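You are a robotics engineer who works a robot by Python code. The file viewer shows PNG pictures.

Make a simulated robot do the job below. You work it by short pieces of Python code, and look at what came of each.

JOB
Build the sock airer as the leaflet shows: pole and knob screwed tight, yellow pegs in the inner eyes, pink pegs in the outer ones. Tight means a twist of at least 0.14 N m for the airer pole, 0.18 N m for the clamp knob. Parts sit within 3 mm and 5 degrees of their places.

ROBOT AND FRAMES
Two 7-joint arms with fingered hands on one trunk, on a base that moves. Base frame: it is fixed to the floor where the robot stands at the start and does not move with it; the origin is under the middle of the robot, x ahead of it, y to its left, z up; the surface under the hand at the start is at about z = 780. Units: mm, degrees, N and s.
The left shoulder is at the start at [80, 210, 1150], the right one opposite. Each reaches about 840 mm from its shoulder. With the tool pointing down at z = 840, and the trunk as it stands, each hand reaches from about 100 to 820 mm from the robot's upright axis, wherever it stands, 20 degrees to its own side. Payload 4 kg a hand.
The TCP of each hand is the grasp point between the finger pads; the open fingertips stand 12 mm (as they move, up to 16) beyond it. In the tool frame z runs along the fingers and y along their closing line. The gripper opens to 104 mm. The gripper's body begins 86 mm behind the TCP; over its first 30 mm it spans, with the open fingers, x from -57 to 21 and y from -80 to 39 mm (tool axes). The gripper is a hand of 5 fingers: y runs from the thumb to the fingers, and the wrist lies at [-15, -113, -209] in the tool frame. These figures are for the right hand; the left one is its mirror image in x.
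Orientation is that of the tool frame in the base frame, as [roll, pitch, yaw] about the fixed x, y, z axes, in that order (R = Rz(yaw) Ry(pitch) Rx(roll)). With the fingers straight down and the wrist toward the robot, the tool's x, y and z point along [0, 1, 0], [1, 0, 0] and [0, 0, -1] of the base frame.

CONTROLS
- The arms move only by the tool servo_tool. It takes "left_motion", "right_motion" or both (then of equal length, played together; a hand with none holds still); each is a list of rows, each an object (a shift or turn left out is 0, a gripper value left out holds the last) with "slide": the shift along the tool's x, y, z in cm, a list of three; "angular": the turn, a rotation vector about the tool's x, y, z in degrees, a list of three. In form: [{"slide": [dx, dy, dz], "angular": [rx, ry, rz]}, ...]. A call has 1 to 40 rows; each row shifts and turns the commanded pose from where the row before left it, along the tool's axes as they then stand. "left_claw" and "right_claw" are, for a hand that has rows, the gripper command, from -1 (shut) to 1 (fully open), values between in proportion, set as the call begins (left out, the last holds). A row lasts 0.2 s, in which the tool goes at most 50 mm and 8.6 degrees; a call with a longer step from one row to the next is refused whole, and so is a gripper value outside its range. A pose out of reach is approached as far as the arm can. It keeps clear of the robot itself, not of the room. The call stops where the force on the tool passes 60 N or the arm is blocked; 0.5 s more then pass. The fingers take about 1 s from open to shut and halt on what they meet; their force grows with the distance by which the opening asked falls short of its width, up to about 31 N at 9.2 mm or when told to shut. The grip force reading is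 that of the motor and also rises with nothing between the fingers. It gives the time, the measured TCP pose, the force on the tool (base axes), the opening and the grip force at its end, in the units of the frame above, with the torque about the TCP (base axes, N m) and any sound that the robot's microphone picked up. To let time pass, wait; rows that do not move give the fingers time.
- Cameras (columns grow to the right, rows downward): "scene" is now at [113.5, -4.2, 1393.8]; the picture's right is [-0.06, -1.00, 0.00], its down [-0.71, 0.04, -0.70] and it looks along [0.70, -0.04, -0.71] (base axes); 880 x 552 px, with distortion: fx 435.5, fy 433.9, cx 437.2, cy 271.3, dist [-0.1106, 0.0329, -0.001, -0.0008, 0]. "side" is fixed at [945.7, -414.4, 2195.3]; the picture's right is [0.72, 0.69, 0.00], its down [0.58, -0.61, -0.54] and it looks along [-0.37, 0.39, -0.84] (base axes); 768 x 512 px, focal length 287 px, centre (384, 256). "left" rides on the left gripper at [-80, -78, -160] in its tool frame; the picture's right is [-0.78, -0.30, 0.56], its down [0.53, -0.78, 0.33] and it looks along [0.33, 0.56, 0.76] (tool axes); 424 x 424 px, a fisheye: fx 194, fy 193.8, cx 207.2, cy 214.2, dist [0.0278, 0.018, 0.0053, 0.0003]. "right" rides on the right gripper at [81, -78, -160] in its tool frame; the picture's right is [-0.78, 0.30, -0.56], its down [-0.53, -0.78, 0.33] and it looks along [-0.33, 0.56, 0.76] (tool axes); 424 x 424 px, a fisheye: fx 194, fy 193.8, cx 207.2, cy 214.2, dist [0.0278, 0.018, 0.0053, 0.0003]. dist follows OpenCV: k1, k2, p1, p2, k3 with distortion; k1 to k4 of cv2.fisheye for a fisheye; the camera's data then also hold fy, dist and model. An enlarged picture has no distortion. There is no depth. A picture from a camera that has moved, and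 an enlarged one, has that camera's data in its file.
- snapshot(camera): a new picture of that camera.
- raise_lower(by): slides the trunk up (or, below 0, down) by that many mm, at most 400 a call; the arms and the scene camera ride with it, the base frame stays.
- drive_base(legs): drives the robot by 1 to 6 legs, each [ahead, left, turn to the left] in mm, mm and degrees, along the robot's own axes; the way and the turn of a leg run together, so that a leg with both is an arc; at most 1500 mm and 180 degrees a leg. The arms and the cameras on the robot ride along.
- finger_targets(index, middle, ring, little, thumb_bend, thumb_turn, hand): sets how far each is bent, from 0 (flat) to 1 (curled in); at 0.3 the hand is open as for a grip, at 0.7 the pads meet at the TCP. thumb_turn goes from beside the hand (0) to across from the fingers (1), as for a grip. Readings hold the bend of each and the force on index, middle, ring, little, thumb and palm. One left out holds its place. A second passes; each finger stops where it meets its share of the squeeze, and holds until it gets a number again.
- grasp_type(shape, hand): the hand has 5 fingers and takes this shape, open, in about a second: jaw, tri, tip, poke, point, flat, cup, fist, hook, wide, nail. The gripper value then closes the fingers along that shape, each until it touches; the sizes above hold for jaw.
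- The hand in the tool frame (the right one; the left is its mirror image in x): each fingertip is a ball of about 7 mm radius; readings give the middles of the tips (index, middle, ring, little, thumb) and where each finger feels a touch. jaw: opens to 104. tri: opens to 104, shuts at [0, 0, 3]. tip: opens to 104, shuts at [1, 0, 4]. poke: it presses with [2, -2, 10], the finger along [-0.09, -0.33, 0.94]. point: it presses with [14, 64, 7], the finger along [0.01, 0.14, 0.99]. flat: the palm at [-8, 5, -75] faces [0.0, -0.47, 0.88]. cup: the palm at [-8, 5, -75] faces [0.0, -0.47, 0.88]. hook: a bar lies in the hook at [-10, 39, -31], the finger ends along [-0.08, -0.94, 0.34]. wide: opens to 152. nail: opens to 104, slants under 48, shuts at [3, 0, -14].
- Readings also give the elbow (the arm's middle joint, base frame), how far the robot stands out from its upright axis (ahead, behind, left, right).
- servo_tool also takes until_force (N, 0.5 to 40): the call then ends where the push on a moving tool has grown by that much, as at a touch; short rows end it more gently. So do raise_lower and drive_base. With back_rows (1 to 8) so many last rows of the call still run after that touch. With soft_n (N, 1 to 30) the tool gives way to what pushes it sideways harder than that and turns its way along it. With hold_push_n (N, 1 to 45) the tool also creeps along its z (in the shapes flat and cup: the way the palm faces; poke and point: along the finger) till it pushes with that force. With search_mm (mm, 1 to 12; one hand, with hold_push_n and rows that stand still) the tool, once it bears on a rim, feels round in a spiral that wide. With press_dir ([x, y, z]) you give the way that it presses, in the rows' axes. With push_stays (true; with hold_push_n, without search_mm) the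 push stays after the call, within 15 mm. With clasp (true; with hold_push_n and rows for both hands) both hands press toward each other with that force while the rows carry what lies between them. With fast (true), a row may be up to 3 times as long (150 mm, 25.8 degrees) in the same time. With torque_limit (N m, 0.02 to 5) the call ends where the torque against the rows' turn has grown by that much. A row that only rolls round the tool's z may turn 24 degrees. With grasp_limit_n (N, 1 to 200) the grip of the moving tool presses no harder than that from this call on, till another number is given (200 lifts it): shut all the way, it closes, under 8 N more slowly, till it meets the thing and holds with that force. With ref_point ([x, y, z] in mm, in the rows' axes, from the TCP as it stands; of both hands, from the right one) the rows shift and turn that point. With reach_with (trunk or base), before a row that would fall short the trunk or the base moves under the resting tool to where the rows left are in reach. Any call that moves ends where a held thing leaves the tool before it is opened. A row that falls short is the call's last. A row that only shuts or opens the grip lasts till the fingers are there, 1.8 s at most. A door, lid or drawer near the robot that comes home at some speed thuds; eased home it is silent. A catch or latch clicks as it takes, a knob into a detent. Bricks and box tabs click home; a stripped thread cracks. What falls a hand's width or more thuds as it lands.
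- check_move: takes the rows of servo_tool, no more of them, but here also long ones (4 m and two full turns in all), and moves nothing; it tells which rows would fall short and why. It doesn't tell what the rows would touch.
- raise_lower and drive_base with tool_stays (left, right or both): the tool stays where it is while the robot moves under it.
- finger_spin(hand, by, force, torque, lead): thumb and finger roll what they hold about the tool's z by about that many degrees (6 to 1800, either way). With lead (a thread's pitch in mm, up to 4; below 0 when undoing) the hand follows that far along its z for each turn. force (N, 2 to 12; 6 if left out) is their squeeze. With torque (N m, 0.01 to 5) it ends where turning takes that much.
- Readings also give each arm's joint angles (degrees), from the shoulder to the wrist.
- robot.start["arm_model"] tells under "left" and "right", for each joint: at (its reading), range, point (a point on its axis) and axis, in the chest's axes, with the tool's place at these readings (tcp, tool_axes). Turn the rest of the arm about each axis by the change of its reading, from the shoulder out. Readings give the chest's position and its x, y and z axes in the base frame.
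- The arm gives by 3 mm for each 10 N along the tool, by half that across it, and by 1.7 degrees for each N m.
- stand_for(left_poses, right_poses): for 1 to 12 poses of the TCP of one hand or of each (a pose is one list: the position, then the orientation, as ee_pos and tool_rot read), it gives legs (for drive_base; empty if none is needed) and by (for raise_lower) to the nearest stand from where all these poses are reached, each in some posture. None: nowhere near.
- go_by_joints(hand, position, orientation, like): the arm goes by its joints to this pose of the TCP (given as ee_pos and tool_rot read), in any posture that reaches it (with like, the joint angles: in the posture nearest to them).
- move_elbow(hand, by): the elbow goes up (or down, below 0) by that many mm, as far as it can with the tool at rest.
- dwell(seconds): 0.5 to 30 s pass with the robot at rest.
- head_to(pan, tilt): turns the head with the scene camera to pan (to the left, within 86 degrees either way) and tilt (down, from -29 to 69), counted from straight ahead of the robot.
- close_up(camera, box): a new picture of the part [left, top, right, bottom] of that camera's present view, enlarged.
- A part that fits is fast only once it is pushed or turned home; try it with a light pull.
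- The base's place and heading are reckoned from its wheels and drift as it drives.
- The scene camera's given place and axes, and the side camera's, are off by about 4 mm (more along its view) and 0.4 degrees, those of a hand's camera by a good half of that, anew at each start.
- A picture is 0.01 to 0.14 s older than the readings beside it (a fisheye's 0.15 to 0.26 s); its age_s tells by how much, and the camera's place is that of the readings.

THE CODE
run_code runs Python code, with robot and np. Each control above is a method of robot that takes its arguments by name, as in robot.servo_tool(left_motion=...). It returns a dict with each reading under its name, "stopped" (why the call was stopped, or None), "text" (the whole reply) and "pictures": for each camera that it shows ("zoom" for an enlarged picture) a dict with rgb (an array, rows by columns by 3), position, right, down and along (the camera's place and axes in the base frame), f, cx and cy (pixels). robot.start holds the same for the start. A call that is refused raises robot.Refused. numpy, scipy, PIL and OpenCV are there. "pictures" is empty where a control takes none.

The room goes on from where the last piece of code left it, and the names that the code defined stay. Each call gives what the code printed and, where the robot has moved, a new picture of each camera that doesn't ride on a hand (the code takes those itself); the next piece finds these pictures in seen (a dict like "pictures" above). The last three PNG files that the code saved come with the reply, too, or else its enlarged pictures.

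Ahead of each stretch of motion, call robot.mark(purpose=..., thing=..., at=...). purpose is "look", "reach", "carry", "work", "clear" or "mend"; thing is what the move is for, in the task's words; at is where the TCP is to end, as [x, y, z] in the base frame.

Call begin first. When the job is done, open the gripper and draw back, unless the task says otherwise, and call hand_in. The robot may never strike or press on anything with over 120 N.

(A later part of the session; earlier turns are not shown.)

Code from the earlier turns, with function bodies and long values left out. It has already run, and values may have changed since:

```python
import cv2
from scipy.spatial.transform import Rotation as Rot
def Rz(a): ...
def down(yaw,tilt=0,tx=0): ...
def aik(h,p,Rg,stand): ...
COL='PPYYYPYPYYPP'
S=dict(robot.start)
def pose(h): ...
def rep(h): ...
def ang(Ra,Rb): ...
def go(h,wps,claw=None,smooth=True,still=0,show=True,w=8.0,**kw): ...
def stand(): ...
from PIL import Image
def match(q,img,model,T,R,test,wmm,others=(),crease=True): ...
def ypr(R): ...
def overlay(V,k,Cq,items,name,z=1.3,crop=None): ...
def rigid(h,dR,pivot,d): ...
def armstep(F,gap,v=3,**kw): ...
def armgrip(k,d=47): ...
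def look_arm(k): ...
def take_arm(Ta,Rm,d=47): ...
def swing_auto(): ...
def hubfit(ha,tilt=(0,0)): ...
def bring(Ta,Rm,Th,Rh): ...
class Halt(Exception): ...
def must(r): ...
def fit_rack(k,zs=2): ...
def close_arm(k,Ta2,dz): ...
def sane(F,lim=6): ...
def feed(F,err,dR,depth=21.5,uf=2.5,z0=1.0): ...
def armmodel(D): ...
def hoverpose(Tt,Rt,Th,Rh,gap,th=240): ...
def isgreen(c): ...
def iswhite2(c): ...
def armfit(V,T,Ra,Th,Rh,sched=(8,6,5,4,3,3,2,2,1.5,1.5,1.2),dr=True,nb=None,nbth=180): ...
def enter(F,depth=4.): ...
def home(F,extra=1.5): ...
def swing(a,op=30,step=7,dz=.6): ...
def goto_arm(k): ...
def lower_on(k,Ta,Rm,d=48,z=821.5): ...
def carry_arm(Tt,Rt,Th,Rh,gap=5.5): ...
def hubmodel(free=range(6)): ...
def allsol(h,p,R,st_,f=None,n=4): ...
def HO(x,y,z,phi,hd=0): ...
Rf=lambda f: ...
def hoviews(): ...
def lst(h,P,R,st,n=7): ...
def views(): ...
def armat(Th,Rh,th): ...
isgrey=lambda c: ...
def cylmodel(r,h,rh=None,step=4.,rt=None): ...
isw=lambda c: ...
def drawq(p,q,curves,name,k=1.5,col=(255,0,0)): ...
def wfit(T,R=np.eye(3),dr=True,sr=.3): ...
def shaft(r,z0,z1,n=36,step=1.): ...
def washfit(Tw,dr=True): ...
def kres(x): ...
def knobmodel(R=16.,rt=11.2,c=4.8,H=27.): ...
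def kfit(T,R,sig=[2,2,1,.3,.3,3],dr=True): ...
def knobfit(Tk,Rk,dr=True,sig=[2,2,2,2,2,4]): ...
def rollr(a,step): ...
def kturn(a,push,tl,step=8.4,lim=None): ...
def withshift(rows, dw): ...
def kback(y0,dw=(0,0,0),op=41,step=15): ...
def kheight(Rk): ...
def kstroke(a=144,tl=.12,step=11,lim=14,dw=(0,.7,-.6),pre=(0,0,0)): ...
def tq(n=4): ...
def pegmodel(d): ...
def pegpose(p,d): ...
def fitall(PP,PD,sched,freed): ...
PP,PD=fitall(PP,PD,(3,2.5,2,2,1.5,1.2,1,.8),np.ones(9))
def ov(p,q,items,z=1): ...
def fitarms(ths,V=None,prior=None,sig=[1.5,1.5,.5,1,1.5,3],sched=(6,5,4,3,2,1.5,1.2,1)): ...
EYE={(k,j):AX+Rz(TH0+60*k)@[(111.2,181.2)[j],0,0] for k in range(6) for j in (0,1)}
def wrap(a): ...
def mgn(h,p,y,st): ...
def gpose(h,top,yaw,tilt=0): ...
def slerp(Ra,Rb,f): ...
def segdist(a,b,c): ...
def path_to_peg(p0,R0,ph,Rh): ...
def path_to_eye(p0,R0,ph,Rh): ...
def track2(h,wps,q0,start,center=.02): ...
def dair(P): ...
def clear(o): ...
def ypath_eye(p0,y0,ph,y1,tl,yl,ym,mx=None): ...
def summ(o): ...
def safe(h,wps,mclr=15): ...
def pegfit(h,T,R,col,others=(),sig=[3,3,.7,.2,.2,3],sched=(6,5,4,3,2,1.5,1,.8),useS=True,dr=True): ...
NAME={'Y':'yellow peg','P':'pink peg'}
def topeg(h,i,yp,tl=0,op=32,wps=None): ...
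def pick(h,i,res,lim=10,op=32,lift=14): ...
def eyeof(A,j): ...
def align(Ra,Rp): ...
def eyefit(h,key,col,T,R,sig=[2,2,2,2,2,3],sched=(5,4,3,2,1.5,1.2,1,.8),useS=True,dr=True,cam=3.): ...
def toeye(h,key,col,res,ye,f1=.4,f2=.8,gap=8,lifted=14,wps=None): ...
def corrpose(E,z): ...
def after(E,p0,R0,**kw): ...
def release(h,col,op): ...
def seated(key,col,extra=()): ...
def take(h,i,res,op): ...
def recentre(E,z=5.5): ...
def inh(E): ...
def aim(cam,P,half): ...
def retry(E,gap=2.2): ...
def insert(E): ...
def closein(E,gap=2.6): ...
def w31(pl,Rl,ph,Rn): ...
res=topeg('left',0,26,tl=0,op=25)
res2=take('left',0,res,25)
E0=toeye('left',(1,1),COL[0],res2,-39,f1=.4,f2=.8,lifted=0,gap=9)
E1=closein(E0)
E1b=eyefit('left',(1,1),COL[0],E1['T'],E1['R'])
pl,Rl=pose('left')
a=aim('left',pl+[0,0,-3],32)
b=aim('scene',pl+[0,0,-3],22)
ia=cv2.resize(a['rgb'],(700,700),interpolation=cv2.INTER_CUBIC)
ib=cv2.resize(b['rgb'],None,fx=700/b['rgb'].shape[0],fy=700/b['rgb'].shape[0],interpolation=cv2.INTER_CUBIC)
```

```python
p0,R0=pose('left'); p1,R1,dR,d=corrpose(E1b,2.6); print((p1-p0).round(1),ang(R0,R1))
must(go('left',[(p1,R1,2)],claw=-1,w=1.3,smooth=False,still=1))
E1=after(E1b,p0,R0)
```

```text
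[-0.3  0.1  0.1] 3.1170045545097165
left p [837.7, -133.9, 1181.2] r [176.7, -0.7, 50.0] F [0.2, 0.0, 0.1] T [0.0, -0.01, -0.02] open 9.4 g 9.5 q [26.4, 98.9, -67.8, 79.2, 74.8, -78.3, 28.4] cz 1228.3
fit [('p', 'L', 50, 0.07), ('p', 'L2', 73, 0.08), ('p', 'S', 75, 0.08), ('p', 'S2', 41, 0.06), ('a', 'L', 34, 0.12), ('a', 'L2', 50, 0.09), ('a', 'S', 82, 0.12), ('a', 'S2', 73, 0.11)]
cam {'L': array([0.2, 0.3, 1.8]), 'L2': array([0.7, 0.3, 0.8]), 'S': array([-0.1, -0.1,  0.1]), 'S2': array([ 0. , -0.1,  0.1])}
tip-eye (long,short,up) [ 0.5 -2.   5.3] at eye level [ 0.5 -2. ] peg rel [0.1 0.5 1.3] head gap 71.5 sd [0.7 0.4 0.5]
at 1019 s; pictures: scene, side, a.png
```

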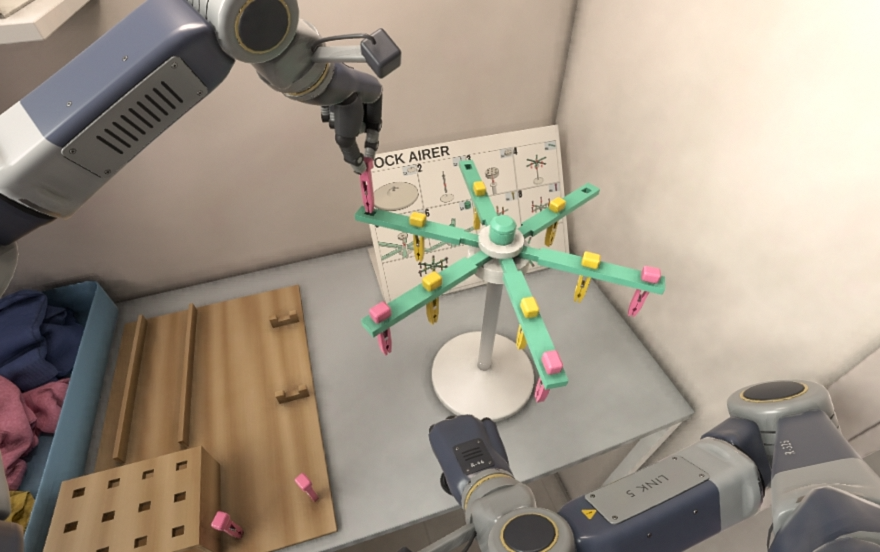

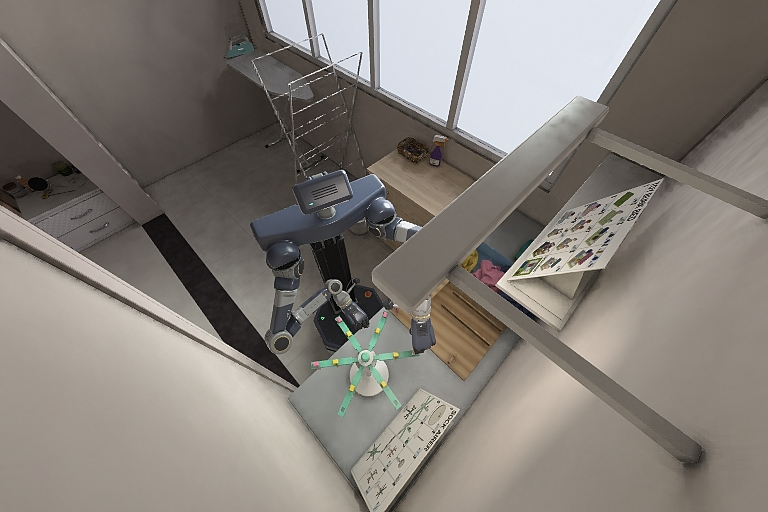

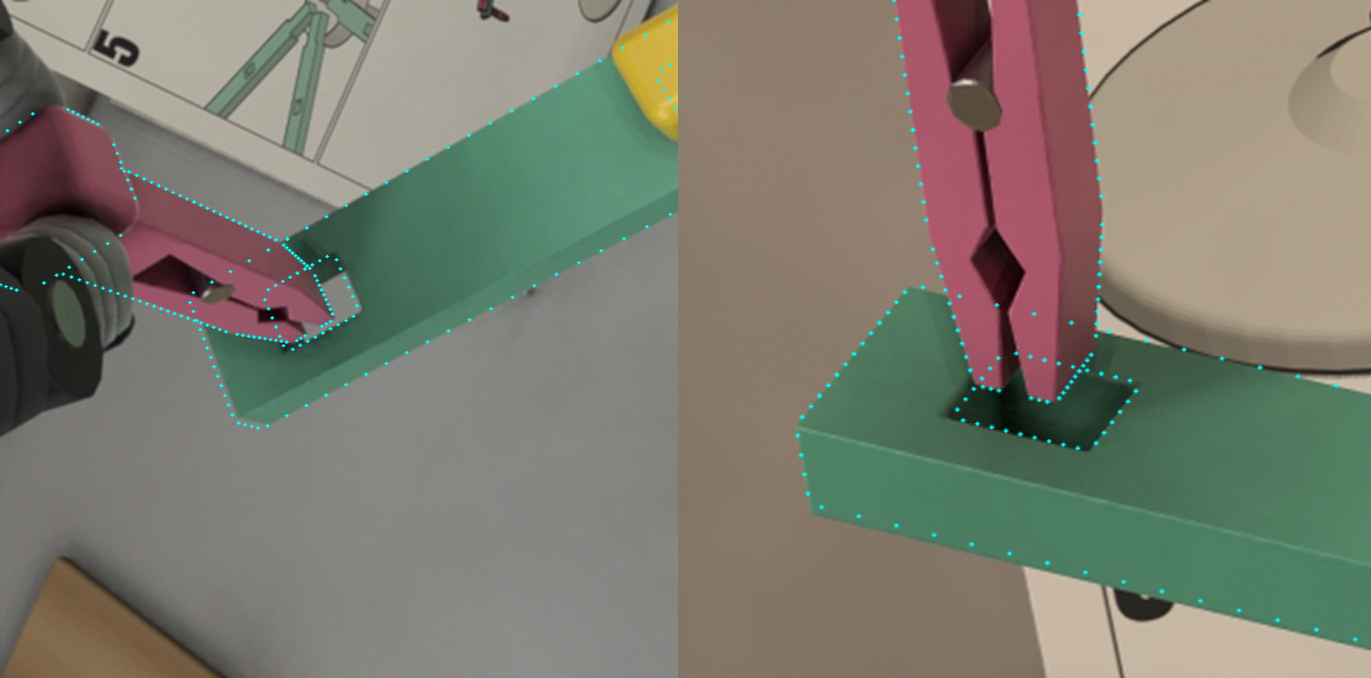

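```python
Es=[eyefit('left',(1,1),COL[0],E1['T'],E1['R'],dr=False,cam=c) for c in (3,1,1,3)]
print([ (e['tip'].round(1).tolist(),e['e'].round(1).tolist()) for e in Es])
pl,Rl=pose('left'); print([(Rl.T@(e['tip']-pl)).round(1).tolist() for e in Es])
```

```text
tip-eye (long,short,up) [ 0.6 -2.1  5.4] at eye level [ 0.6 -2.1] peg rel [0.2 0.5 1.3] head gap 71.6 sd [0.7 0.4 0.5]
tip-eye (long,short,up) [ 0.6 -2.1  5.5] at eye level [ 0.6 -2.1] peg rel [0.4 0.6 1.3] head gap 71.7 sd [0.6 0.3 0.5]
tip-eye (long,short,up) [ 0.6 -2.1  5.5] at eye level [ 0.6 -2.1] peg rel [0.4 0.6 1.3] head gap 71.7 sd [0.7 0.3 0.5]
tip-eye (long,short,up) [ 0.5 -2.1  5.4] at eye level [ 0.5 -2.1] peg rel [0.2 0.6 1.3] head gap 71.6 sd [0.7 0.4 0.5]
[([837.6, -132.2, 1105.7], [839.6, -133.1, 1100.3]), ([837.5, -132.3, 1105.6], [839.6, -133.2, 1100.2]), ([837.5, -132.3, 1105.7], [839.5, -133.2, 1100.2]), ([837.6, -132.1, 1105.8], [839.5, -133.1, 1100.3])]
[[0.4, -5.5, 75.3], [0.2, -5.5, 75.4], [0.2, -5.5, 75.3], [0.4, -5.6, 75.2]]
at 1019 s; pictures: 1983_zoom.png, 1985_zoom.png, 1987_zoom.png
```

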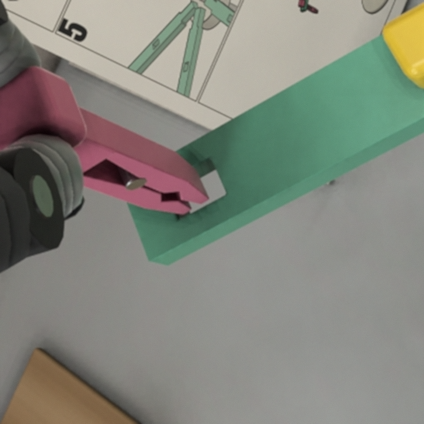

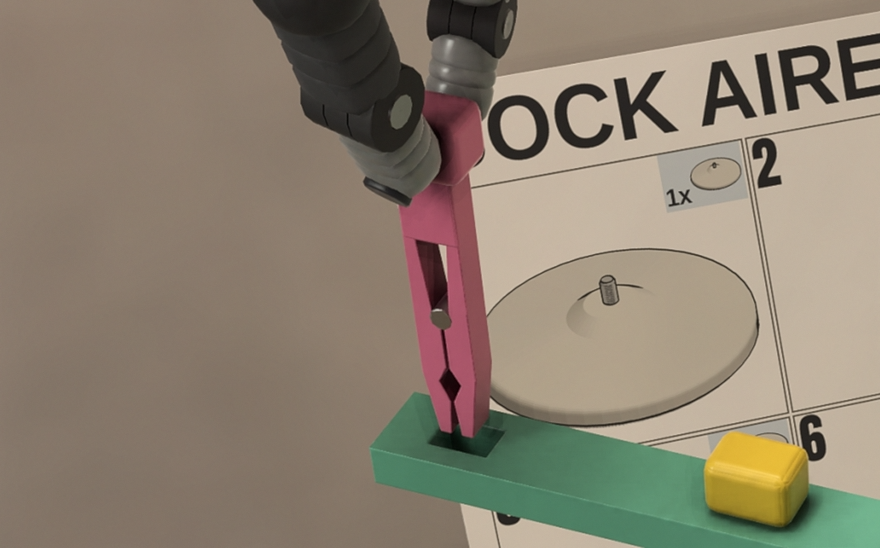

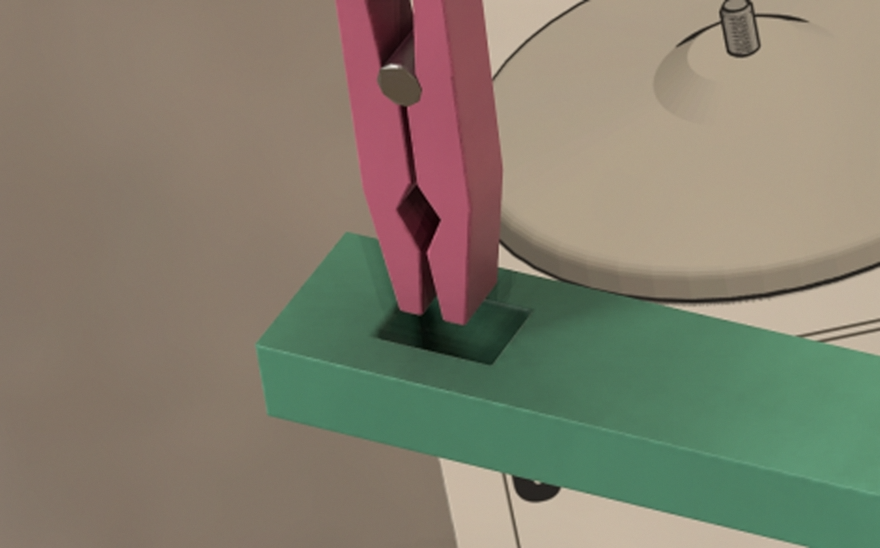

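```python
for nm,E in (('E0',E0),('E1b',E1b),('now',Es[0]),('now',Es[1])):
    for k in ('L','L2'):
        q=E['Cq'][k]; v=E['V'][k]
        print(nm,k,'dpos',(q['position']-v['position']).round(1),'dist tip',np.linalg.norm(E['tip']-q['position']).round(1),'dist head',np.linalg.norm(E['T']-q['position']).round(1),'angle tip-head',np.degrees(np.arccos(np.dot(*[(x-q['position'])/np.linalg.norm(x-q['position']) for x in (E['tip'],E['T'])]))).round(2))
```

```text
E0 L dpos [-0.1 -0.3  2.4] dist tip 265.0 dist head 196.4 angle tip-head 10.42
E0 L2 dpos [-0.2 -0.3  3. ] dist tip 265.6 dist head 196.9 angle tip-head 10.37
E1b L dpos [ 0.  -1.5  3.7] dist tip 265.1 dist head 197.6 angle tip-head 10.89
E1b L2 dpos [ 0.2 -1.5  3.4] dist tip 264.8 dist head 197.3 angle tip-head 10.9
now L dpos [-1.4 -0.6  3.2] dist tip 262.5 dist head 194.7 angle tip-head 10.85
now L2 dpos [-0.9 -0.6  2.3] dist tip 261.6 dist head 193.7 angle tip-head 10.9
now L dpos [-0.9 -0.7  1.9] dist tip 261.1 dist head 193.2 angle tip-head 10.88
now L2 dpos [-0.7 -0.7  1.7] dist tip 260.9 dist head 193.0 angle tip-head 10.89
at 1019 s; pictures: none, as the robot has not moved
```

```python
E1=closein(Es[0])
if abs(E1['err'][1])<1.3 and E1['err'][2]>.8: E2=insert(E1)
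```

```text
fit [('p', 'L', 54, 0.09), ('p', 'L2', 65, 0.07), ('p', 'S', 74, 0.08), ('p', 'S2', 38, 0.04), ('a', 'L', 46, 0.06), ('a', 'L2', 55, 0.08), ('a', 'S', 90, 0.13), ('a', 'S2', 71, 0.12)]
cam {'L': array([0.1, 1.8, 1.3]), 'L2': array([0.1, 1.8, 1.2]), 'S': array([-0.1,  0. ,  0.1]), 'S2': array([-0. ,  0. ,  0.1])}
tip-eye (long,short,up) [-1.1  1.7 -0.3] at eye level [-1.1  1.7] peg rel [-0.   0.5 -0.2] head gap 65.9 sd [0.7 0.4 0.6]
at 1020 s; pictures: scene, side, a.png
```

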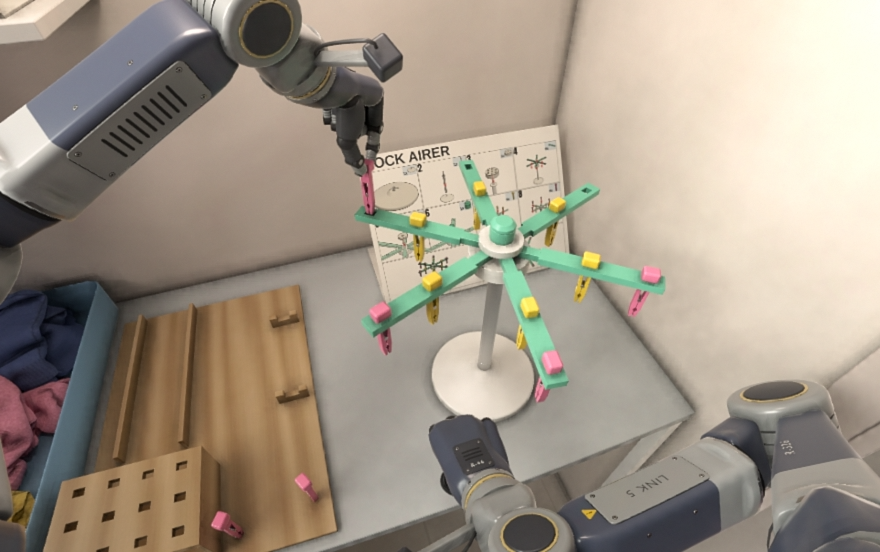

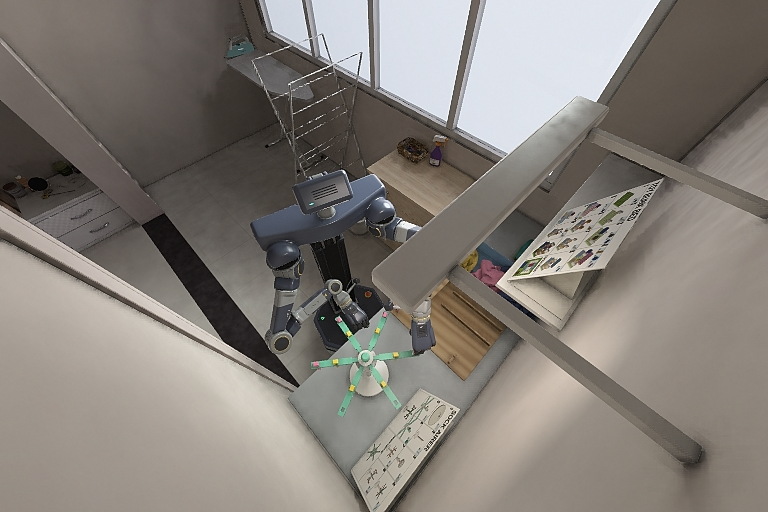

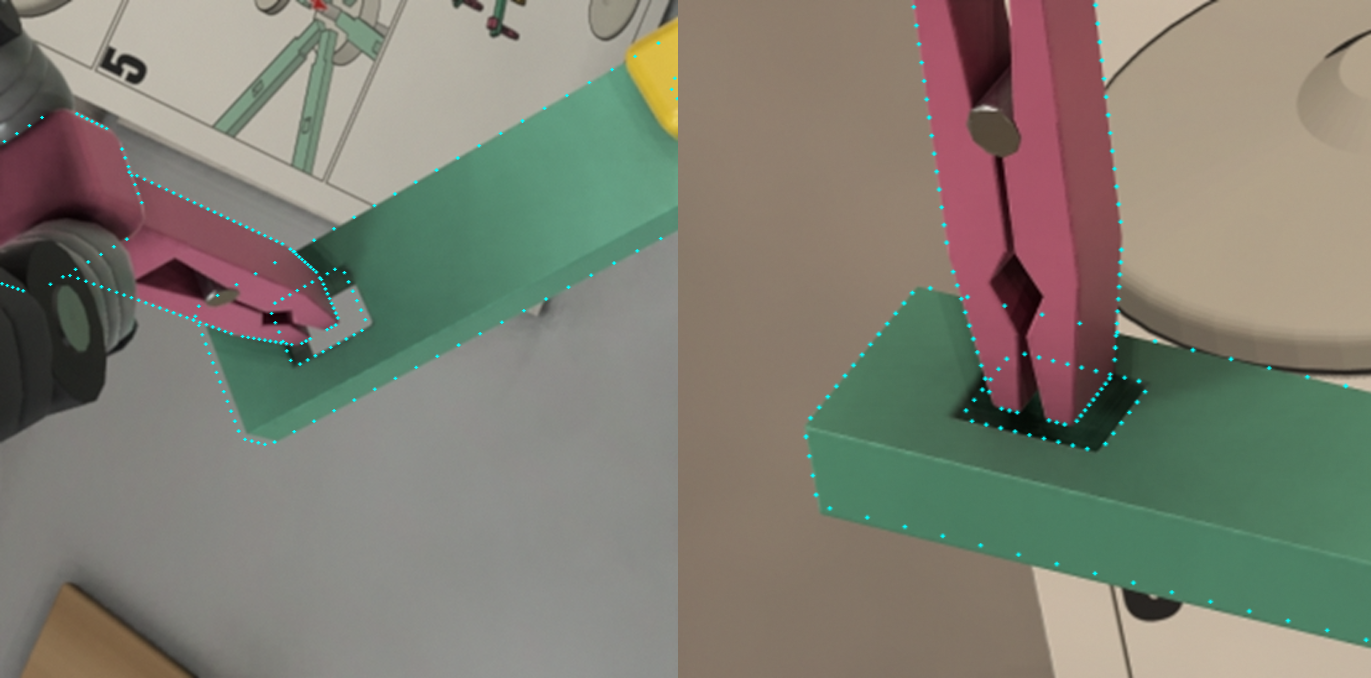

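```python
def insert(E,lat=None,dz0=.5):
    h=E['h']; err=E['err']; Ra=E['Ra']; u=Ra[:,2]; assert np.hypot(*err[:2])<4.5 and -2<err[2]<14 and ang(Ra,E['R'])<5.5
    lat=err[:2] if lat is None else lat
    robot.mark(purpose='carry',thing=NAME[E['col']],at=(E['e']+[0,0,13]).round().tolist())
    p0,R0=pose(h); z=min(2.5,err[2]-dz0); d=Ra@[-lat[0],-lat[1],z-err[2]]; p1=p0+d; e=E['e']
    dR=Rot.from_rotvec(Rot.from_matrix(Ra@E['R'].T).as_rotvec()*.85).as_matrix(); ax=E['R'][:,2]
    p2=p1-u*z-ax*8; p3=e+dR@(p2-e)-u*18; R3=dR@R0
    r=go(h,[(p1,R0,1.6),(p1-u*z-ax*3,R0,1.2),(p2,R0,2.5),(p3,R3,3.6),(p3-u*35,R3,5),(p3-u*41.5,R3,1.4)],claw=-1,until_force=2.,smooth=False,w=1.5)
    print(S[h+'_finger forces'],r.get(h+'_touch'),[v for k,v in r.items() if 'sound' in k])
    E2=after(E,p0,R0); gap=E2['err'][2]+66.2; globals()['ELAST']=E2
    if not(-1.5<gap<2.5): raise Halt('not seated')
    return E2
E2=insert(E1,lat=[-1.1,1.25],dz0=0)
```

```text
left p [839.9, -133.2, 1110.2] r [176.8, -0.2, 50.2] F [0.6, 0.2, 1.4] T [0.03, -0.01, 0.0] open 10.8 g 9.8 q [28.6, 90.8, -73.1, 84.4, 68.4, -72.1, 31.3] cz 1227.7
[9.7, 0.0, 0.0, 0.0, 9.5, 0.0] [[-1.3, 6.2, 4.9], None, None, None, [-0.2, -8.1, 3.1]] []
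fit [('p', 'L', 45, 0.1), ('p', 'L2', 56, 0.11), ('p', 'S', 70, 0.06), ('p', 'S2', 26, 0.1), ('a', 'L', 32, 0.05), ('a', 'L2', 31, 0.08), ('a', 'S', 68, 0.14), ('a', 'S2', 38, 0.11)]
cam {'L': array([-0.9,  0.1,  1.1]), 'L2': array([-0.7,  0.2,  0.9]), 'S': array([0.1, 0.3, 0. ]), 'S2': array([0.1, 0.1, 0.1])}
tip-eye (long,short,up) [ -1.4   1.7 -66.5] at eye level [-0.8  0.4] peg rel [ 1.1  0.6 -3.1] head gap -0.3 sd [0.7 0.4 0.6]
at 1025 s; pictures: scene, side, a.png
```

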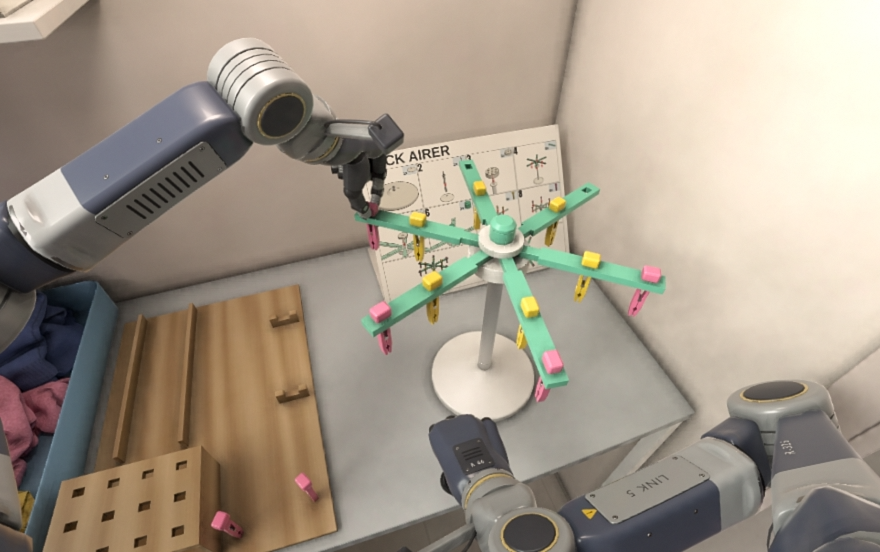

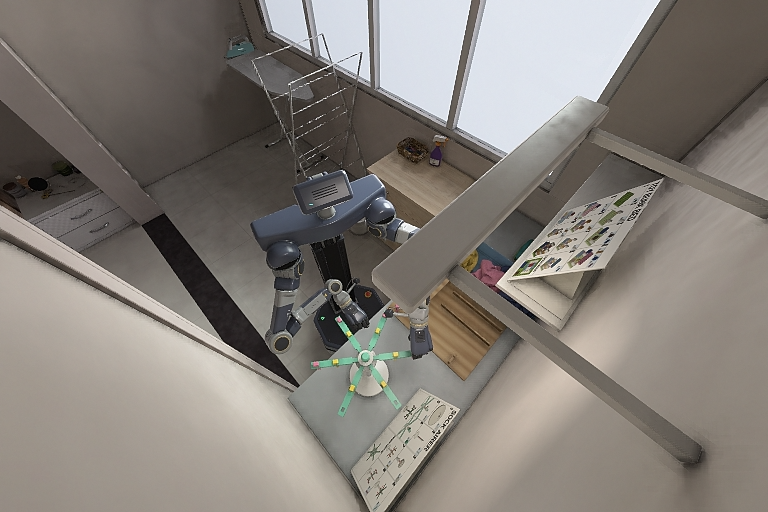

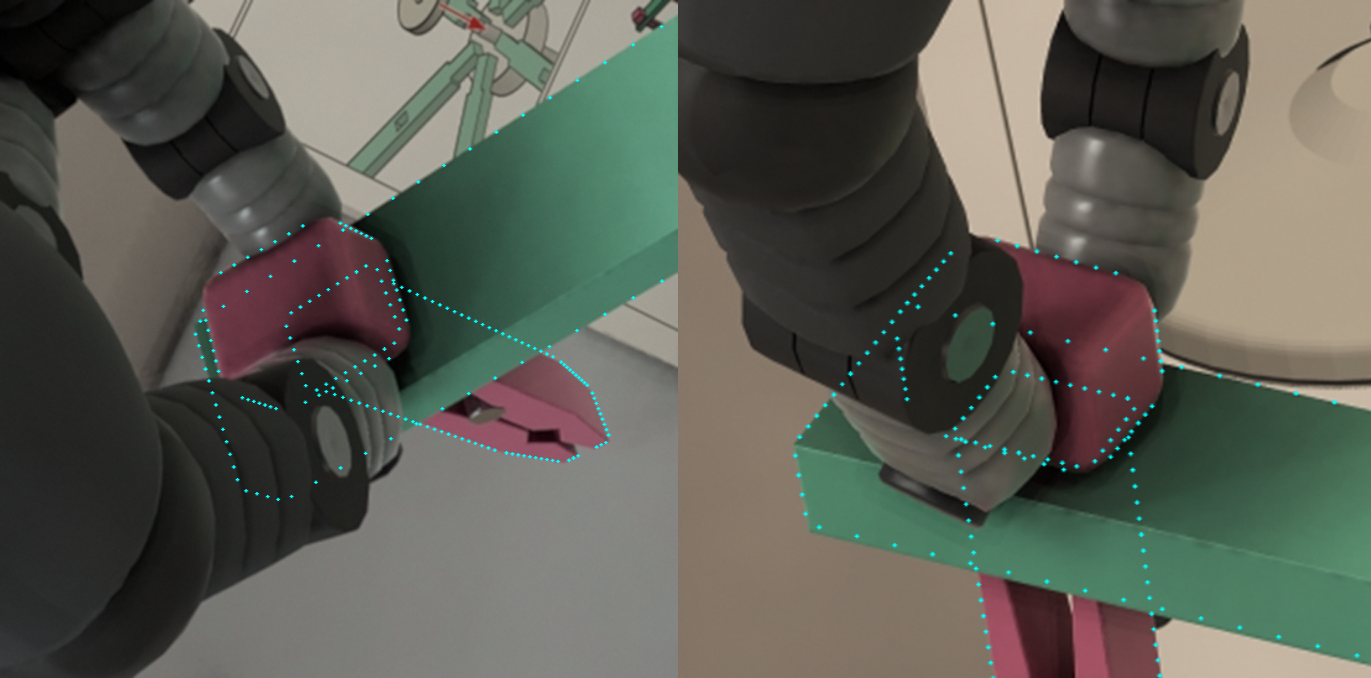

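```python
print([(j['range']) for j in robot.start['arm_model']['right']['joints']] if 'joints' in robot.start['arm_model']['right'] else robot.start['arm_model']['right'])
rep('right'); print(S['right_elbow'])
```

```text
{'at': [-31.34, 72.68, 27.24, 92.16, -38.0, -115.19, -17.47], 'range': [[-107.0, 107.0], [-66.0, 124.0], [-147.0, 147.0], [2.0, 147.0], [-164.0, 164.0], [-115.0, 115.0], [-172.0, 172.0]], 'point': [[78.3, -210.6, 68.5], [78.4, -210.5, -1.5], [151.8, -165.8, -28.2], [313.9, -56.5, -107.4], [338.7, -92.3, -19.6], [426.8, -147.9, 155.8], [469.0, -147.8, 100.0]], 'axis': [[0.0014, 0.0005, -1.0], [0.52, -0.8541, 0.0003], [0.8158, 0.4966, -0.2964], [0.3466, -0.8301, -0.4368], [0.4318, -0.2722, 0.8599], [-0.2395, -0.9537, -0.1816], [0.6031, 0.0004, -0.7976]], 'slides': [False, False, False, False, False, False, False], 'tcp': [540.6, -132.8, -53.2], 'tool_axes': [[0.0, 1.0, 0.0006], [1.0, 0.0, 0.0016], [0.0016, 0.0006, -1.0]]}
right p [563.0, -144.0, 895.4] r [164.8, -0.2, 89.6] F [-0.6, -0.4, 0.0] T [-0.02, 0.02, -0.02] open 23.9 g 0.1 q [37.4, 51.2, -129.7, 129.0, -15.3, -91.0, 90.6] cz 1227.7
[412.8, -459.7, 1050.3]
at 1025 s; pictures: none, as the robot has not moved
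```

```python
def fam(h,p,R,st,step=2,mmin=8,cmin=0):
    r_=aik(h,np.array(p,float),R,st)
    if r_ is None: print('  out of reach'); return
    Q,mg,E,Ec,W=r_; s=1 if h=='left' else -1; Sh=Rz(st[2])@[78.4,210*s,-1.4]+[st[0],st[1],st[3]]
    t=np.linspace(0,1,9)[:,None]; out=[]
    for i in range(len(Q)):
        if mg[i]<mmin or Q[i,5]>0 or Q[i,1]<-15: continue
        c=min(dair(E[i]+t*(W-E[i])).min()-48,dair(E[i]+t*(Sh-E[i])).min()-58); out.append((i,c))
    for i,c in out[::step]: print('  ',Q[i].round().astype(int).tolist(),'m',round(mg[i]),'E',E[i].round().astype(int).tolist(),'clr',round(c))
st=stand()
for i,y in ((11,29.1),(11,119.1),(10,59.6),(10,-30.4)):
    print(i,y); fam('right',[PP[i][0],PP[i][1],868],down(y),st,step=3)
```

```text
11 29.1
   [-25, 102, -137, 99, 43, -43, 113] m 10 E [568, -220, 1302] clr 23
   [-19, 95, -129, 99, 41, -50, 104] m 18 E [577, -253, 1266] clr 6
   [-14, 88, -121, 99, 39, -55, 95] m 26 E [579, -281, 1224] clr -11
   [-10, 80, -113, 99, 35, -61, 87] m 34 E [573, -304, 1180] clr -33
   [-7, 71, -106, 99, 31, -66, 78] m 41 E [559, -319, 1134] clr -48
   [-4, 62, -99, 99, 27, -70, 70] m 45 E [538, -327, 1089] clr -58
   [-3, 53, -92, 99, 22, -74, 61] m 41 E [511, -327, 1047] clr -41
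   [-4, 44, -84, 99, 16, -77, 52] m 38 E [479, -318, 1009] clr -12
   [-7, 35, -74, 99, 10, -79, 43] m 36 E [443, -302, 978] clr 17
   [-13, 27, -60, 99, 4, -80, 34] m 35 E [405, -279, 954] clr 42
   [-29, 20, -38, 99, -2, -80, 24] m 35 E [367, -250, 939] clr 61
   [-56, 16, -4, 99, -9, -79, 15] m 36 E [330, -217, 933] clr 72
   [-86, 19, 32, 99, -15, -78, 6] m 21 E [296, -180, 937] clr 73
   [-98, 98, 132, 99, -38, -29, -86] m 9 E [303, 36, 1282] clr 73
11 119.1
   [-15, 92, -128, 70, 155, -44, -88] m 9 E [578, -276, 1252] clr -47
   [-11, 87, -118, 70, 139, -47, -80] m 25 E [577, -298, 1219] clr -48
   [-8, 81, -109, 70, 125, -52, -74] m 38 E [572, -313, 1183] clr -48
   [-6, 74, -99, 70, 113, -58, -70] m 48 E [562, -322, 1146] clr -48
   [-6, 67, -90, 70, 102, -65, -67] m 50 E [549, -323, 1109] clr -58
   [-7, 60, -79, 70, 92, -72, -66] m 43 E [532, -316, 1074] clr -58
   [-9, 54, -68, 70, 82, -78, -67] m 37 E [513, -303, 1043] clr -48
   [-13, 48, -56, 70, 73, -85, -68] m 30 E [493, -283, 1016] clr -48
   [-19, 42, -42, 70, 63, -91, -71] m 24 E [471, -257, 995] clr -48
   [-28, 39, -25, 70, 53, -97, -75] m 18 E [450, -227, 981] clr -45
   [-39, 37, -7, 70, 42, -102, -79] m 13 E [430, -194, 974] clr -34
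   [-50, 37, 12, 70, 31, -106, -85] m 9 E [413, -159, 976] clr -26
   [-80, 67, 89, 70, -38, -104, -123] m 11 E [379, 0, 1108] clr -23
   [-79, 74, 99, 70, -49, -99, -129] m 16 E [387, 10, 1145] clr -23
   [-78, 80, 109, 70, -59, -94, -133] m 21 E [400, 14, 1182] clr -23
   [-75, 87, 118, 70, -69, -88, -136] m 27 E [415, 10, 1218] clr -23
   [-71, 92, 128, 70, -78, -81, -138] m 19 E [433, -1, 1251] clr -23
   [-66, 97, 138, 70, -88, -74, -138] m 9 E [454, -19, 1279] clr -23
10 59.6
   [-37, 100, -138, 81, 58, -21, 77] m 9 E [557, -164, 1292] clr 53
   [-31, 94, -128, 81, 58, -28, 67] m 19 E [570, -191, 1261] clr 31
   [-27, 88, -119, 81, 56, -34, 59] m 28 E [577, -214, 1224] clr 9
   [-24, 81, -110, 81, 53, -41, 51] m 37 E [576, -233, 1184] clr -17
   [-21, 73, -102, 81, 49, -47, 44] m 45 E [568, -247, 1143] clr -38
   [-20, 65, -93, 81, 44, -52, 37] m 54 E [553, -254, 1102] clr -58
   [-21, 58, -84, 81, 39, -58, 30] m 57 E [532, -254, 1063] clr -58
   [-22, 50, -73, 81, 34, -62, 23] m 53 E [506, -249, 1028] clr -40
   [-27, 43, -61, 81, 28, -66, 16] m 49 E [475, -236, 999] clr 2
   [-34, 36, -47, 81, 22, -70, 8] m 45 E [442, -219, 976] clr 39
   [-45, 31, -28, 81, 15, -72, 0] m 43 E [407, -196, 961] clr 68
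   [-60, 29, -7, 81, 8, -74, -8] m 41 E [373, -170, 955] clr 91
   [-76, 30, 16, 81, 2, -74, -16] m 31 E [340, -140, 956] clr 107
   [-89, 33, 37, 81, -5, -74, -24] m 18 E [310, -109, 967] clr 116
   [-98, 39, 54, 81, -12, -73, -32] m 9 E [285, -78, 985] clr 116
   [-95, 97, 132, 81, -55, -37, -91] m 12 E [317, 36, 1275] clr 116
10 -30.4
   [-58, 87, -122, 53, 78, -85, 131] m 25 E [511, -67, 1220] clr 82
   [-55, 82, -112, 53, 67, -91, 130] m 24 E [519, -80, 1192] clr 52
   [-54, 77, -101, 53, 56, -95, 127] m 20 E [520, -90, 1162] clr 27
   [-53, 72, -91, 53, 45, -99, 124] m 16 E [516, -98, 1132] clr 13
   [-54, 66, -80, 53, 33, -103, 120] m 12 E [505, -103, 1102] clr 17
   [-55, 61, -68, 53, 21, -105, 115] m 10 E [489, -105, 1075] clr 29
   [-58, 56, -56, 53, 9, -107, 109] m 8 E [468, -104, 1051] clr 46
   [-63, 52, -43, 53, -3, -107, 104] m 8 E [444, -99, 1031] clr 70
   [-68, 49, -28, 53, -16, -106, 98] m 9 E [416, -91, 1017] clr 98
   [-75, 47, -13, 53, -28, -104, 93] m 11 E [387, -81, 1008] clr 129
   [-82, 47, 3, 53, -39, -101, 88] m 14 E [358, -69, 1006] clr 156
   [-89, 48, 18, 53, -51, -97, 85] m 18 E [330, -55, 1011] clr 175
   [-96, 50, 33, 53, -62, -93, 82] m 11 E [304, -40, 1021] clr 188
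   [-61, 91, -133, 53, 88, -80, 132] m 14 E [498, -53, 1246] clr 114
at 1025 s; pictures: none, as the robot has not moved
```

```python
import re
t=robot.start.get('text',''); print([s for s in re.split(r'[.\n;]',t) if 'trunk' in s.lower() or 'chest' in s.lower()][:8]); print({k:v for k,v in S.items() if not k.startswith(('left','right'))and k not in('pictures','text')})
def mg2(h,p,R,st):
    r_=aik(h,np.array(p,float),R,st)
    if r_ is None: return -99,None,None
    Q,mg,E,Ec,W=r_
    ok=(Q[:,1]>30)&(Q[:,5]<0)&(Q[:,2]<-20)&(Q[:,2]>-135)&(E[:,2]>1000)
    ok&=dair(E)>90
    if not ok.any() or dair(W)<75: return -50,None,None
    m=np.where(ok,mg,-99); i=m.argmax(); return m[i],Q[i],E[i]
out=[]
for cz in (1228,1290,1350):
    st=(256.3,-34.9,-15.1,cz)
    for tl in (-35,-25,-15,0,15,25,35):
        for key,d0 in (((0,1),-8.7),((5,1),-68.7)):
            for ye in (d0-180,d0-90,d0,d0+90):
                ms=[mg2('left',[EYE[key][0],EYE[key][1],z],down(ye,tl),st) for z in (1111,1205)]; m1=min(m[0] for m in ms)
                if m1<8: continue
                Lg=abs(wrap(2*(ye-d0)))<1
                for i in (10,11):
                    for yp in ((PP[i][2],PP[i][2]-180) if Lg else (PP[i][2]-90,PP[i][2]+90)):
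                        mp=[mg2('left',[PP[i][0],PP[i][1],z],down(yp,tl),st) for z in (868,980)]; m2=min(m[0] for m in mp)
                        if m2>=8: out.append((cz,key,i,round(min(m1,m2)),tl,round(yp),round(ye),round(m2),round(m1),mp[0][1].round().astype(int).tolist(),ms[1][1].round().astype(int).tolist()))
for o in sorted(out,key=lambda o:(o[0],o[1],o[2],-o[3])): print(o)
```

```text
], [2.0, 147.0], [-164.0, 164.0], [-115.0, 115.0], [-172.0, 172.0]], 'point': [[78.3, 209.4, 68.7], [78.4, 209.5, -1.3], [138.0, 262.7, -42.9], [263.4, 391.1, -153.7], [282.7, 341.3, -71.5], [360.8, 255.4, 96.3], [403.0, 255.4, 40.5]], 'axis': [[-0.0014, -0.0005, 1.0], [0.6663, -0.7457, 0.0006], [-0.6619, -0.591, 0.4612], [0.3147, -0.7774, -0.5446], [-0.3828, 0.4211, -0.8223], [-0.3707, -0.8853, -0.2808], [-0.6031, -0.0005, 0.7976]], 'slides': [False, False, False, False, False, False, False], 'tcp': [474.6, 240.5, -112.8], 'tool_axes': [[-0.0002, 1.0, 0.0004], [1.0, 0.0002, 0.0017], [0.0017, 0.0004, -1.0]]}, 'right': {'at': [-31.34, 72.68, 27.24, 92.16, -38.0, -115.19, -17.47], 'range': [[-107.0, 107.0], [-66.0, 124.0], [-147.0, 147.0], [2.0, 147.0], [-164.0, 164.0], [-115.0, 115.0], [-172.0, 172.0]], 'point': [[78.3, -210.6, 68.5], [78.4, -210.5, -1.5], [151.8, -165.8, -28.2], [313.9, -56.5, -107.4], [338.7, -92.3, -19.6], [426.8, -147.9, 155.8], [469.0, -147.8, 100.0]], 'axis': [[0.0014, 0.0005, -1.0], [0.52, -0.8541, 0.0003], [0.8158, 0.4966, -0.2964], [0.3466, -0.8301, -0.4368], [0.4318, -0.2722, 0.8599], [-0.2395, -0.9537, -0.1816], [0.6031, 0.0004, -0.7976]], 'slides': [False, False, False, False, False, False, False], 'tcp': [540.6, -132.8, -53.2], 'tool_axes': [[0.0, 1.0, 0.0006], [1.0, 0.0, 0.0016], [0.0016, 0.0006, -1.0]]}}, 'stopped in row 5 (left hand)': 'the torque grew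 by the amount asked; the commanded pose is now the measured one', 'stopped in row 2 (left hand)': "the force on the tool changed by as much as was asked; the commanded pose now lies on the row's line, as far along as the tool got", 'stopped in row 9 (left hand)': 'the torque grew by the amount asked; the commanded pose is now the measured one', 'stopped in row 10 (left hand)': 'the held thing left the tool; the commanded pose is now the measured one', 'stopped in row 4 (left hand)': 'the held thing left the tool; the commanded pose is now the measured one', 'stopped in row 8 (left hand)': "the force on the tool changed by as much as was asked; the commanded pose now lies on the row's line, as far along as the tool got", 'the right forearm leant on something, up to 14 N': '', 'stopped in row 3 (right hand)': "the force on the tool changed by as much as was asked; the commanded pose now lies on the row's line, as far along as the tool got", 'fingers rolled': 389.0, 'strokes': 5, 'stopped in row 16 (right hand)': 'the torque grew by the amount asked; the commanded pose is now the measured one', 'stopped in row 6 (right hand)': 'the held thing left the tool; the commanded pose is now the measured one', 'stopped in row 19 (left hand)': "the force on the tool changed by as much as was asked; the commanded pose now lies on the row's line, as far along as the tool got", 'stopped in row 6 (left hand)': "the force on the tool changed by as much as was asked; the commanded pose now lies on the row's line, as far along as the tool got", 'stopped in row 16 (left hand)': "the force on the tool changed by as much as was asked; the commanded pose now lies on the row's line, as far along as the tool got", 'heard': 'thud', 'stopped in row 26 (left hand)': 'the held thing left the tool; the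 commanded pose is now the measured one', 'stopped in row 5 (right hand)': "the force on the tool changed by as much as was asked; the commanded pose now lies on the row's line, as far along as the tool got", 'stopped in row 11 (left hand)': "the force on the tool changed by as much as was asked; the commanded pose now lies on the row's line, as far along as the tool got", 'stopped in row 13 (left hand)': "the force on the tool changed by as much as was asked; the commanded pose now lies on the row's line, as far along as the tool got", 'stopped in row 17 (left hand)': "the force on the tool changed by as much as was asked; the commanded pose now lies on the row's line, as far along as the tool got", 'stopped in row 7 (left hand)': "the force on the tool changed by as much as was asked; the commanded pose now lies on the row's line, as far along as the tool got", 'stopped in row 27 (left hand)': "the force on the tool changed by as much as was asked; the commanded pose now lies on the row's line, as far along as the tool got", 'stopped in row 29 (left hand)': "the force on the tool changed by as much as was asked; the commanded pose now lies on the row's line, as far along as the tool got", 'stopped in row 25 (left hand)': "the force on the tool changed by as much as was asked; the commanded pose now lies on the row's line, as far along as the tool got"}
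(1228, (0, 1), 10, 17, -15, -210, -9, 17, 22, [42, 85, -123, 106, 96, -93, -126], [-21, 97, -23, 24, 14, -81, 41])
(1228, (0, 1), 10, 16, -25, -210, -9, 16, 34, [33, 86, -127, 105, 97, -93, -115], [-16, 90, -24, 36, 22, -80, 45])
(1228, (0, 1), 10, 13, 25, 60, -99, 13, 13, [32, 89, -131, 114, 79, -97, 152], [-17, 100, -22, 15, 46, -76, -67])
(1228, (0, 1), 10, 13, 35, 60, -99, 13, 35, [28, 89, -132, 106, 88, -98, 143], [-15, 89, -21, 37, 38, -76, -64])
(1228, (0, 1), 11, 25, -25, -151, -9, 25, 34, [34, 81, -116, 81, 123, -86, -88], [-16, 90, -24, 36, 22, -80, 45])
(1228, (0, 1), 11, 22, -15, -151, -9, 28, 22, [42, 79, -113, 88, 117, -81, -91], [-21, 97, -23, 24, 14, -81, 41])
(1228, (5, 1), 10, 19, -35, -120, 21, 24, 19, [61, 79, -119, 83, 124, -87, -79], [-44, 95, -24, 21, -11, -81, 97])
(1228, (5, 1), 11, 19, -35, -61, 21, 26, 19, [80, 73, -121, 102, 121, -45, -36], [-44, 95, -24, 21, -11, -81, 97])
(1290, (0, 1), 10, 20, -15, -210, -9, 20, 31, [44, 72, -125, 98, 84, -95, -128], [-20, 86, -21, 33, 11, -80, 42])
(1290, (0, 1), 10, 19, -25, -210, -9, 19, 40, [35, 72, -128, 96, 85, -96, -117], [-10, 83, -37, 43, 32, -75, 51])
(1290, (0, 1), 10, 15, 25, 60, -99, 15, 25, [35, 75, -132, 105, 66, -99, 150], [-15, 89, -20, 27, 43, -75, -65])
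(1290, (0, 1), 10, 15, 35, 60, -99, 15, 41, [30, 75, -132, 97, 76, -100, 141], [-13, 80, -22, 43, 38, -72, -63])
(1290, (0, 1), 11, 31, -15, -151, -9, 33, 31, [41, 69, -114, 81, 110, -80, -95], [-20, 86, -21, 33, 11, -80, 42])
(1290, (0, 1), 11, 29, -25, -151, -9, 29, 40, [32, 71, -117, 73, 116, -84, -91], [-10, 83, -37, 43, 32, -75, 51])
(1290, (5, 1), 10, 27, -35, -120, 21, 27, 27, [61, 68, -118, 74, 115, -88, -82], [-43, 85, -23, 29, -14, -80, 99])
(1290, (5, 1), 11, 24, -35, -61, 21, 24, 27, [83, 60, -121, 93, 112, -49, -40], [-43, 85, -23, 29, -14, -80, 99])
(1290, (5, 1), 11, 10, 35, -151, -69, 24, 10, [82, 63, -123, 99, 111, -57, -144], [-46, 94, -20, 12, -7, -64, -12])
(1350, (0, 1), 10, 20, -15, -210, -9, 20, 36, [44, 62, -127, 88, 76, -93, -131], [-19, 78, -22, 38, 10, -76, 44])
(1350, (0, 1), 10, 18, -25, -210, -9, 18, 44, [37, 60, -127, 86, 73, -97, -121], [-9, 76, -38, 46, 30, -70, 53])
(1350, (0, 1), 10, 16, 0, -210, -9, 23, 16, [53, 63, -124, 88, 80, -90, -149], [-27, 88, -22, 18, -1, -76, 40])
(1350, (0, 1), 10, 14, 25, 60, -99, 14, 30, [39, 62, -133, 95, 54, -100, 145], [-14, 80, -21, 32, 43, -71, -66])
(1350, (0, 1), 10, 14, 35, 60, -99, 14, 44, [30, 65, -133, 86, 67, -99, 138], [-13, 72, -23, 47, 37, -68, -64])
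(1350, (0, 1), 11, 34, -15, -151, -9, 34, 36, [41, 58, -111, 71, 100, -81, -99], [-19, 78, -22, 38, 10, -76, 44])
(1350, (0, 1), 11, 30, -25, -151, -9, 30, 44, [30, 62, -115, 62, 109, -84, -97], [-9, 76, -38, 46, 30, -70, 53])
(1350, (0, 1), 11, 16, 0, -151, -9, 37, 16, [57, 52, -109, 81, 90, -78, -108], [-27, 88, -22, 18, -1, -76, 40])
(1350, (0, 1), 11, 12, 0, 29, -9, 12, 16, [51, 44, -135, 106, 2, -98, 130], [-27, 88, -22, 18, -1, -76, 40])
(1350, (5, 1), 10, 27, -35, -120, 21, 27, 27, [58, 59, -118, 63, 110, -87, -88], [-42, 77, -23, 32, -15, -76, 102])
(1350, (5, 1), 11, 24, -35, -61, 21, 24, 27, [82, 53, -123, 82, 112, -49, -49], [-42, 77, -23, 32, -15, -76, 102])
(1350, (5, 1), 11, 15, 35, -151, -69, 21, 15, [86, 51, -123, 88, 102, -61, -150], [-45, 85, -23, 18, -7, -62, -9])
(1350, (5, 1), 11, 11, 25, -151, -69, 28, 11, [78, 52, -119, 89, 96, -64, -135], [-42, 89, -24, 13, 6, -61, -11])
at 1025 s; pictures: none, as the robot has not moved
```

```python
import itertools, time
print([s.strip()[:160] for s in t.split('\n') if 'trunk' in s.lower() or 'stands out' in s.lower()][:5]); print([ (k,S[k]) for k in S if ('trunk' in k or 'stands' in k or 'base' in k or 'chest' in k) and len(str(S[k]))<200])
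def best(st,key,i,tls=(-15,0,15)):
    d0=-8.7 if key==(0,1) else -68.7; b=(-99,)
    for tl in tls:
        for ye in (d0-90,d0,d0+90):
            m1=min(mg2('left',[EYE[key][0],EYE[key][1],z],down(ye,tl),st)[0] for z in (1205,1111))
            if m1<10: continue
            Lg=abs(wrap(2*(ye-d0)))<1
            for yp in ((PP[i][2],PP[i][2]-180) if Lg else (PP[i][2]-90,PP[i][2]+90)):
                m2=min(mg2('left',[PP[i][0],PP[i][1],z],down(yp,tl),st)[0] for z in (868,980))
                sc=min(m1,m2)-abs(yp-ye)*.04-abs(tl)*.2
                if sc>b[0]: b=(round(sc),tl,round(yp),round(ye),round(m2),round(m1))
    return b
t0=time.time(); R_=[]
for bx,by,bh,cz in itertools.product((240,280),(-35,-90,-145),(-15,-27,-39),(1228,1330)):
    st=(bx,by,bh,cz)
    a=(best(st,(0,1),11),best(st,(5,1),10)); b=(best(st,(0,1),10),best(st,(5,1),11))
    R_.append((min(a[0][0],a[1][0]),st,'11>0,10>5',a)); R_.append((min(b[0][0],b[1][0]),st,'10>0,11>5',b))
for r in sorted(R_,key=lambda r:-r[0])[:16]: print(r)
print(time.time()-t0)
```

```text
['trunk travel left (down, up): [-525.0, 315.0]', 'stands out: [620.0, 270.0, 466.0, 298.0]']
[('trunk travel left (down, up)', [-602.0, 238.0]), ('stands out', [634.0, 270.0, 443.0, 436.0]), ('chest position', [258.4, -35.1, 1227.7]), ('chest axes', [[0.9653, -0.261, -0.0012], [0.261, 0.9653, -0.0001], [0.0012, -0.0002, 1.0]])]
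(16, (240, -35, -27, 1330), '11>0,10>5', ((26, 0, -151, -9, 31, 32), (16, 0, -210, -69, 21, 21)))
(16, (240, -145, -15, 1330), '11>0,10>5', ((27, 0, -151, -9, 33, 33), (16, -15, -120, 21, 25, 25)))
(14, (280, -90, -15, 1330), '11>0,10>5', ((25, 0, -151, -9, 33, 31), (14, -15, -120, 21, 22, 25)))
(13, (240, -35, -27, 1330), '10>0,11>5', ((13, 0, -210, -9, 21, 32), (18, 0, -151, -69, 31, 21)))
(13, (280, -35, -27, 1228), '11>0,10>5', ((18, -15, -151, -9, 30, 27), (13, 0, -210, -69, 18, 21)))
(13, (280, -35, -27, 1330), '11>0,10>5', ((22, -15, -151, -9, 31, 36), (13, 0, -210, -69, 18, 35)))
(12, (280, -145, -15, 1330), '10>0,11>5', ((12, 0, -120, -99, 12, 21), (25, 0, -151, -69, 29, 39)))
(11, (280, -90, -15, 1228), '11>0,10>5', ((18, -15, -151, -9, 27, 28), (11, 0, -210, -69, 16, 19)))
(11, (280, -90, -15, 1330), '10>0,11>5', ((11, 0, -210, -9, 19, 31), (30, 0, -151, -69, 33, 34)))
(11, (280, -90, -27, 1228), '11>0,10>5', ((17, -15, -151, -9, 27, 25), (11, 0, -210, -69, 17, 28)))
(11, (280, -145, -15, 1330), '11>0,10>5', ((23, 0, -151, -9, 29, 31), (11, -15, -120, 21, 19, 23)))
(10, (240, -90, -15, 1330), '11>0,10>5', ((26, 0, -151, -9, 34, 31), (10, 0, -210, -69, 15, 18)))
(10, (240, -145, -15, 1228), '11>0,10>5', ((19, 0, -151, -9, 26, 24), (10, -15, -120, 21, 21, 19)))
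(10, (280, -35, -27, 1228), '10>0,11>5', ((10, 0, -210, -9, 18, 21), (18, 0, -151, -69, 28, 21)))
(10, (280, -35, -27, 1330), '10>0,11>5', ((10, 0, -210, -9, 18, 29), (22, 0, -151, -69, 26, 35)))
(10, (280, -90, -27, 1330), '11>0,10>5', ((19, -15, -151, -9, 28, 35), (10, 0, -210, -69, 15, 39)))
7.215786695480347
at 1025 s; pictures: none, as the robot has not moved
```

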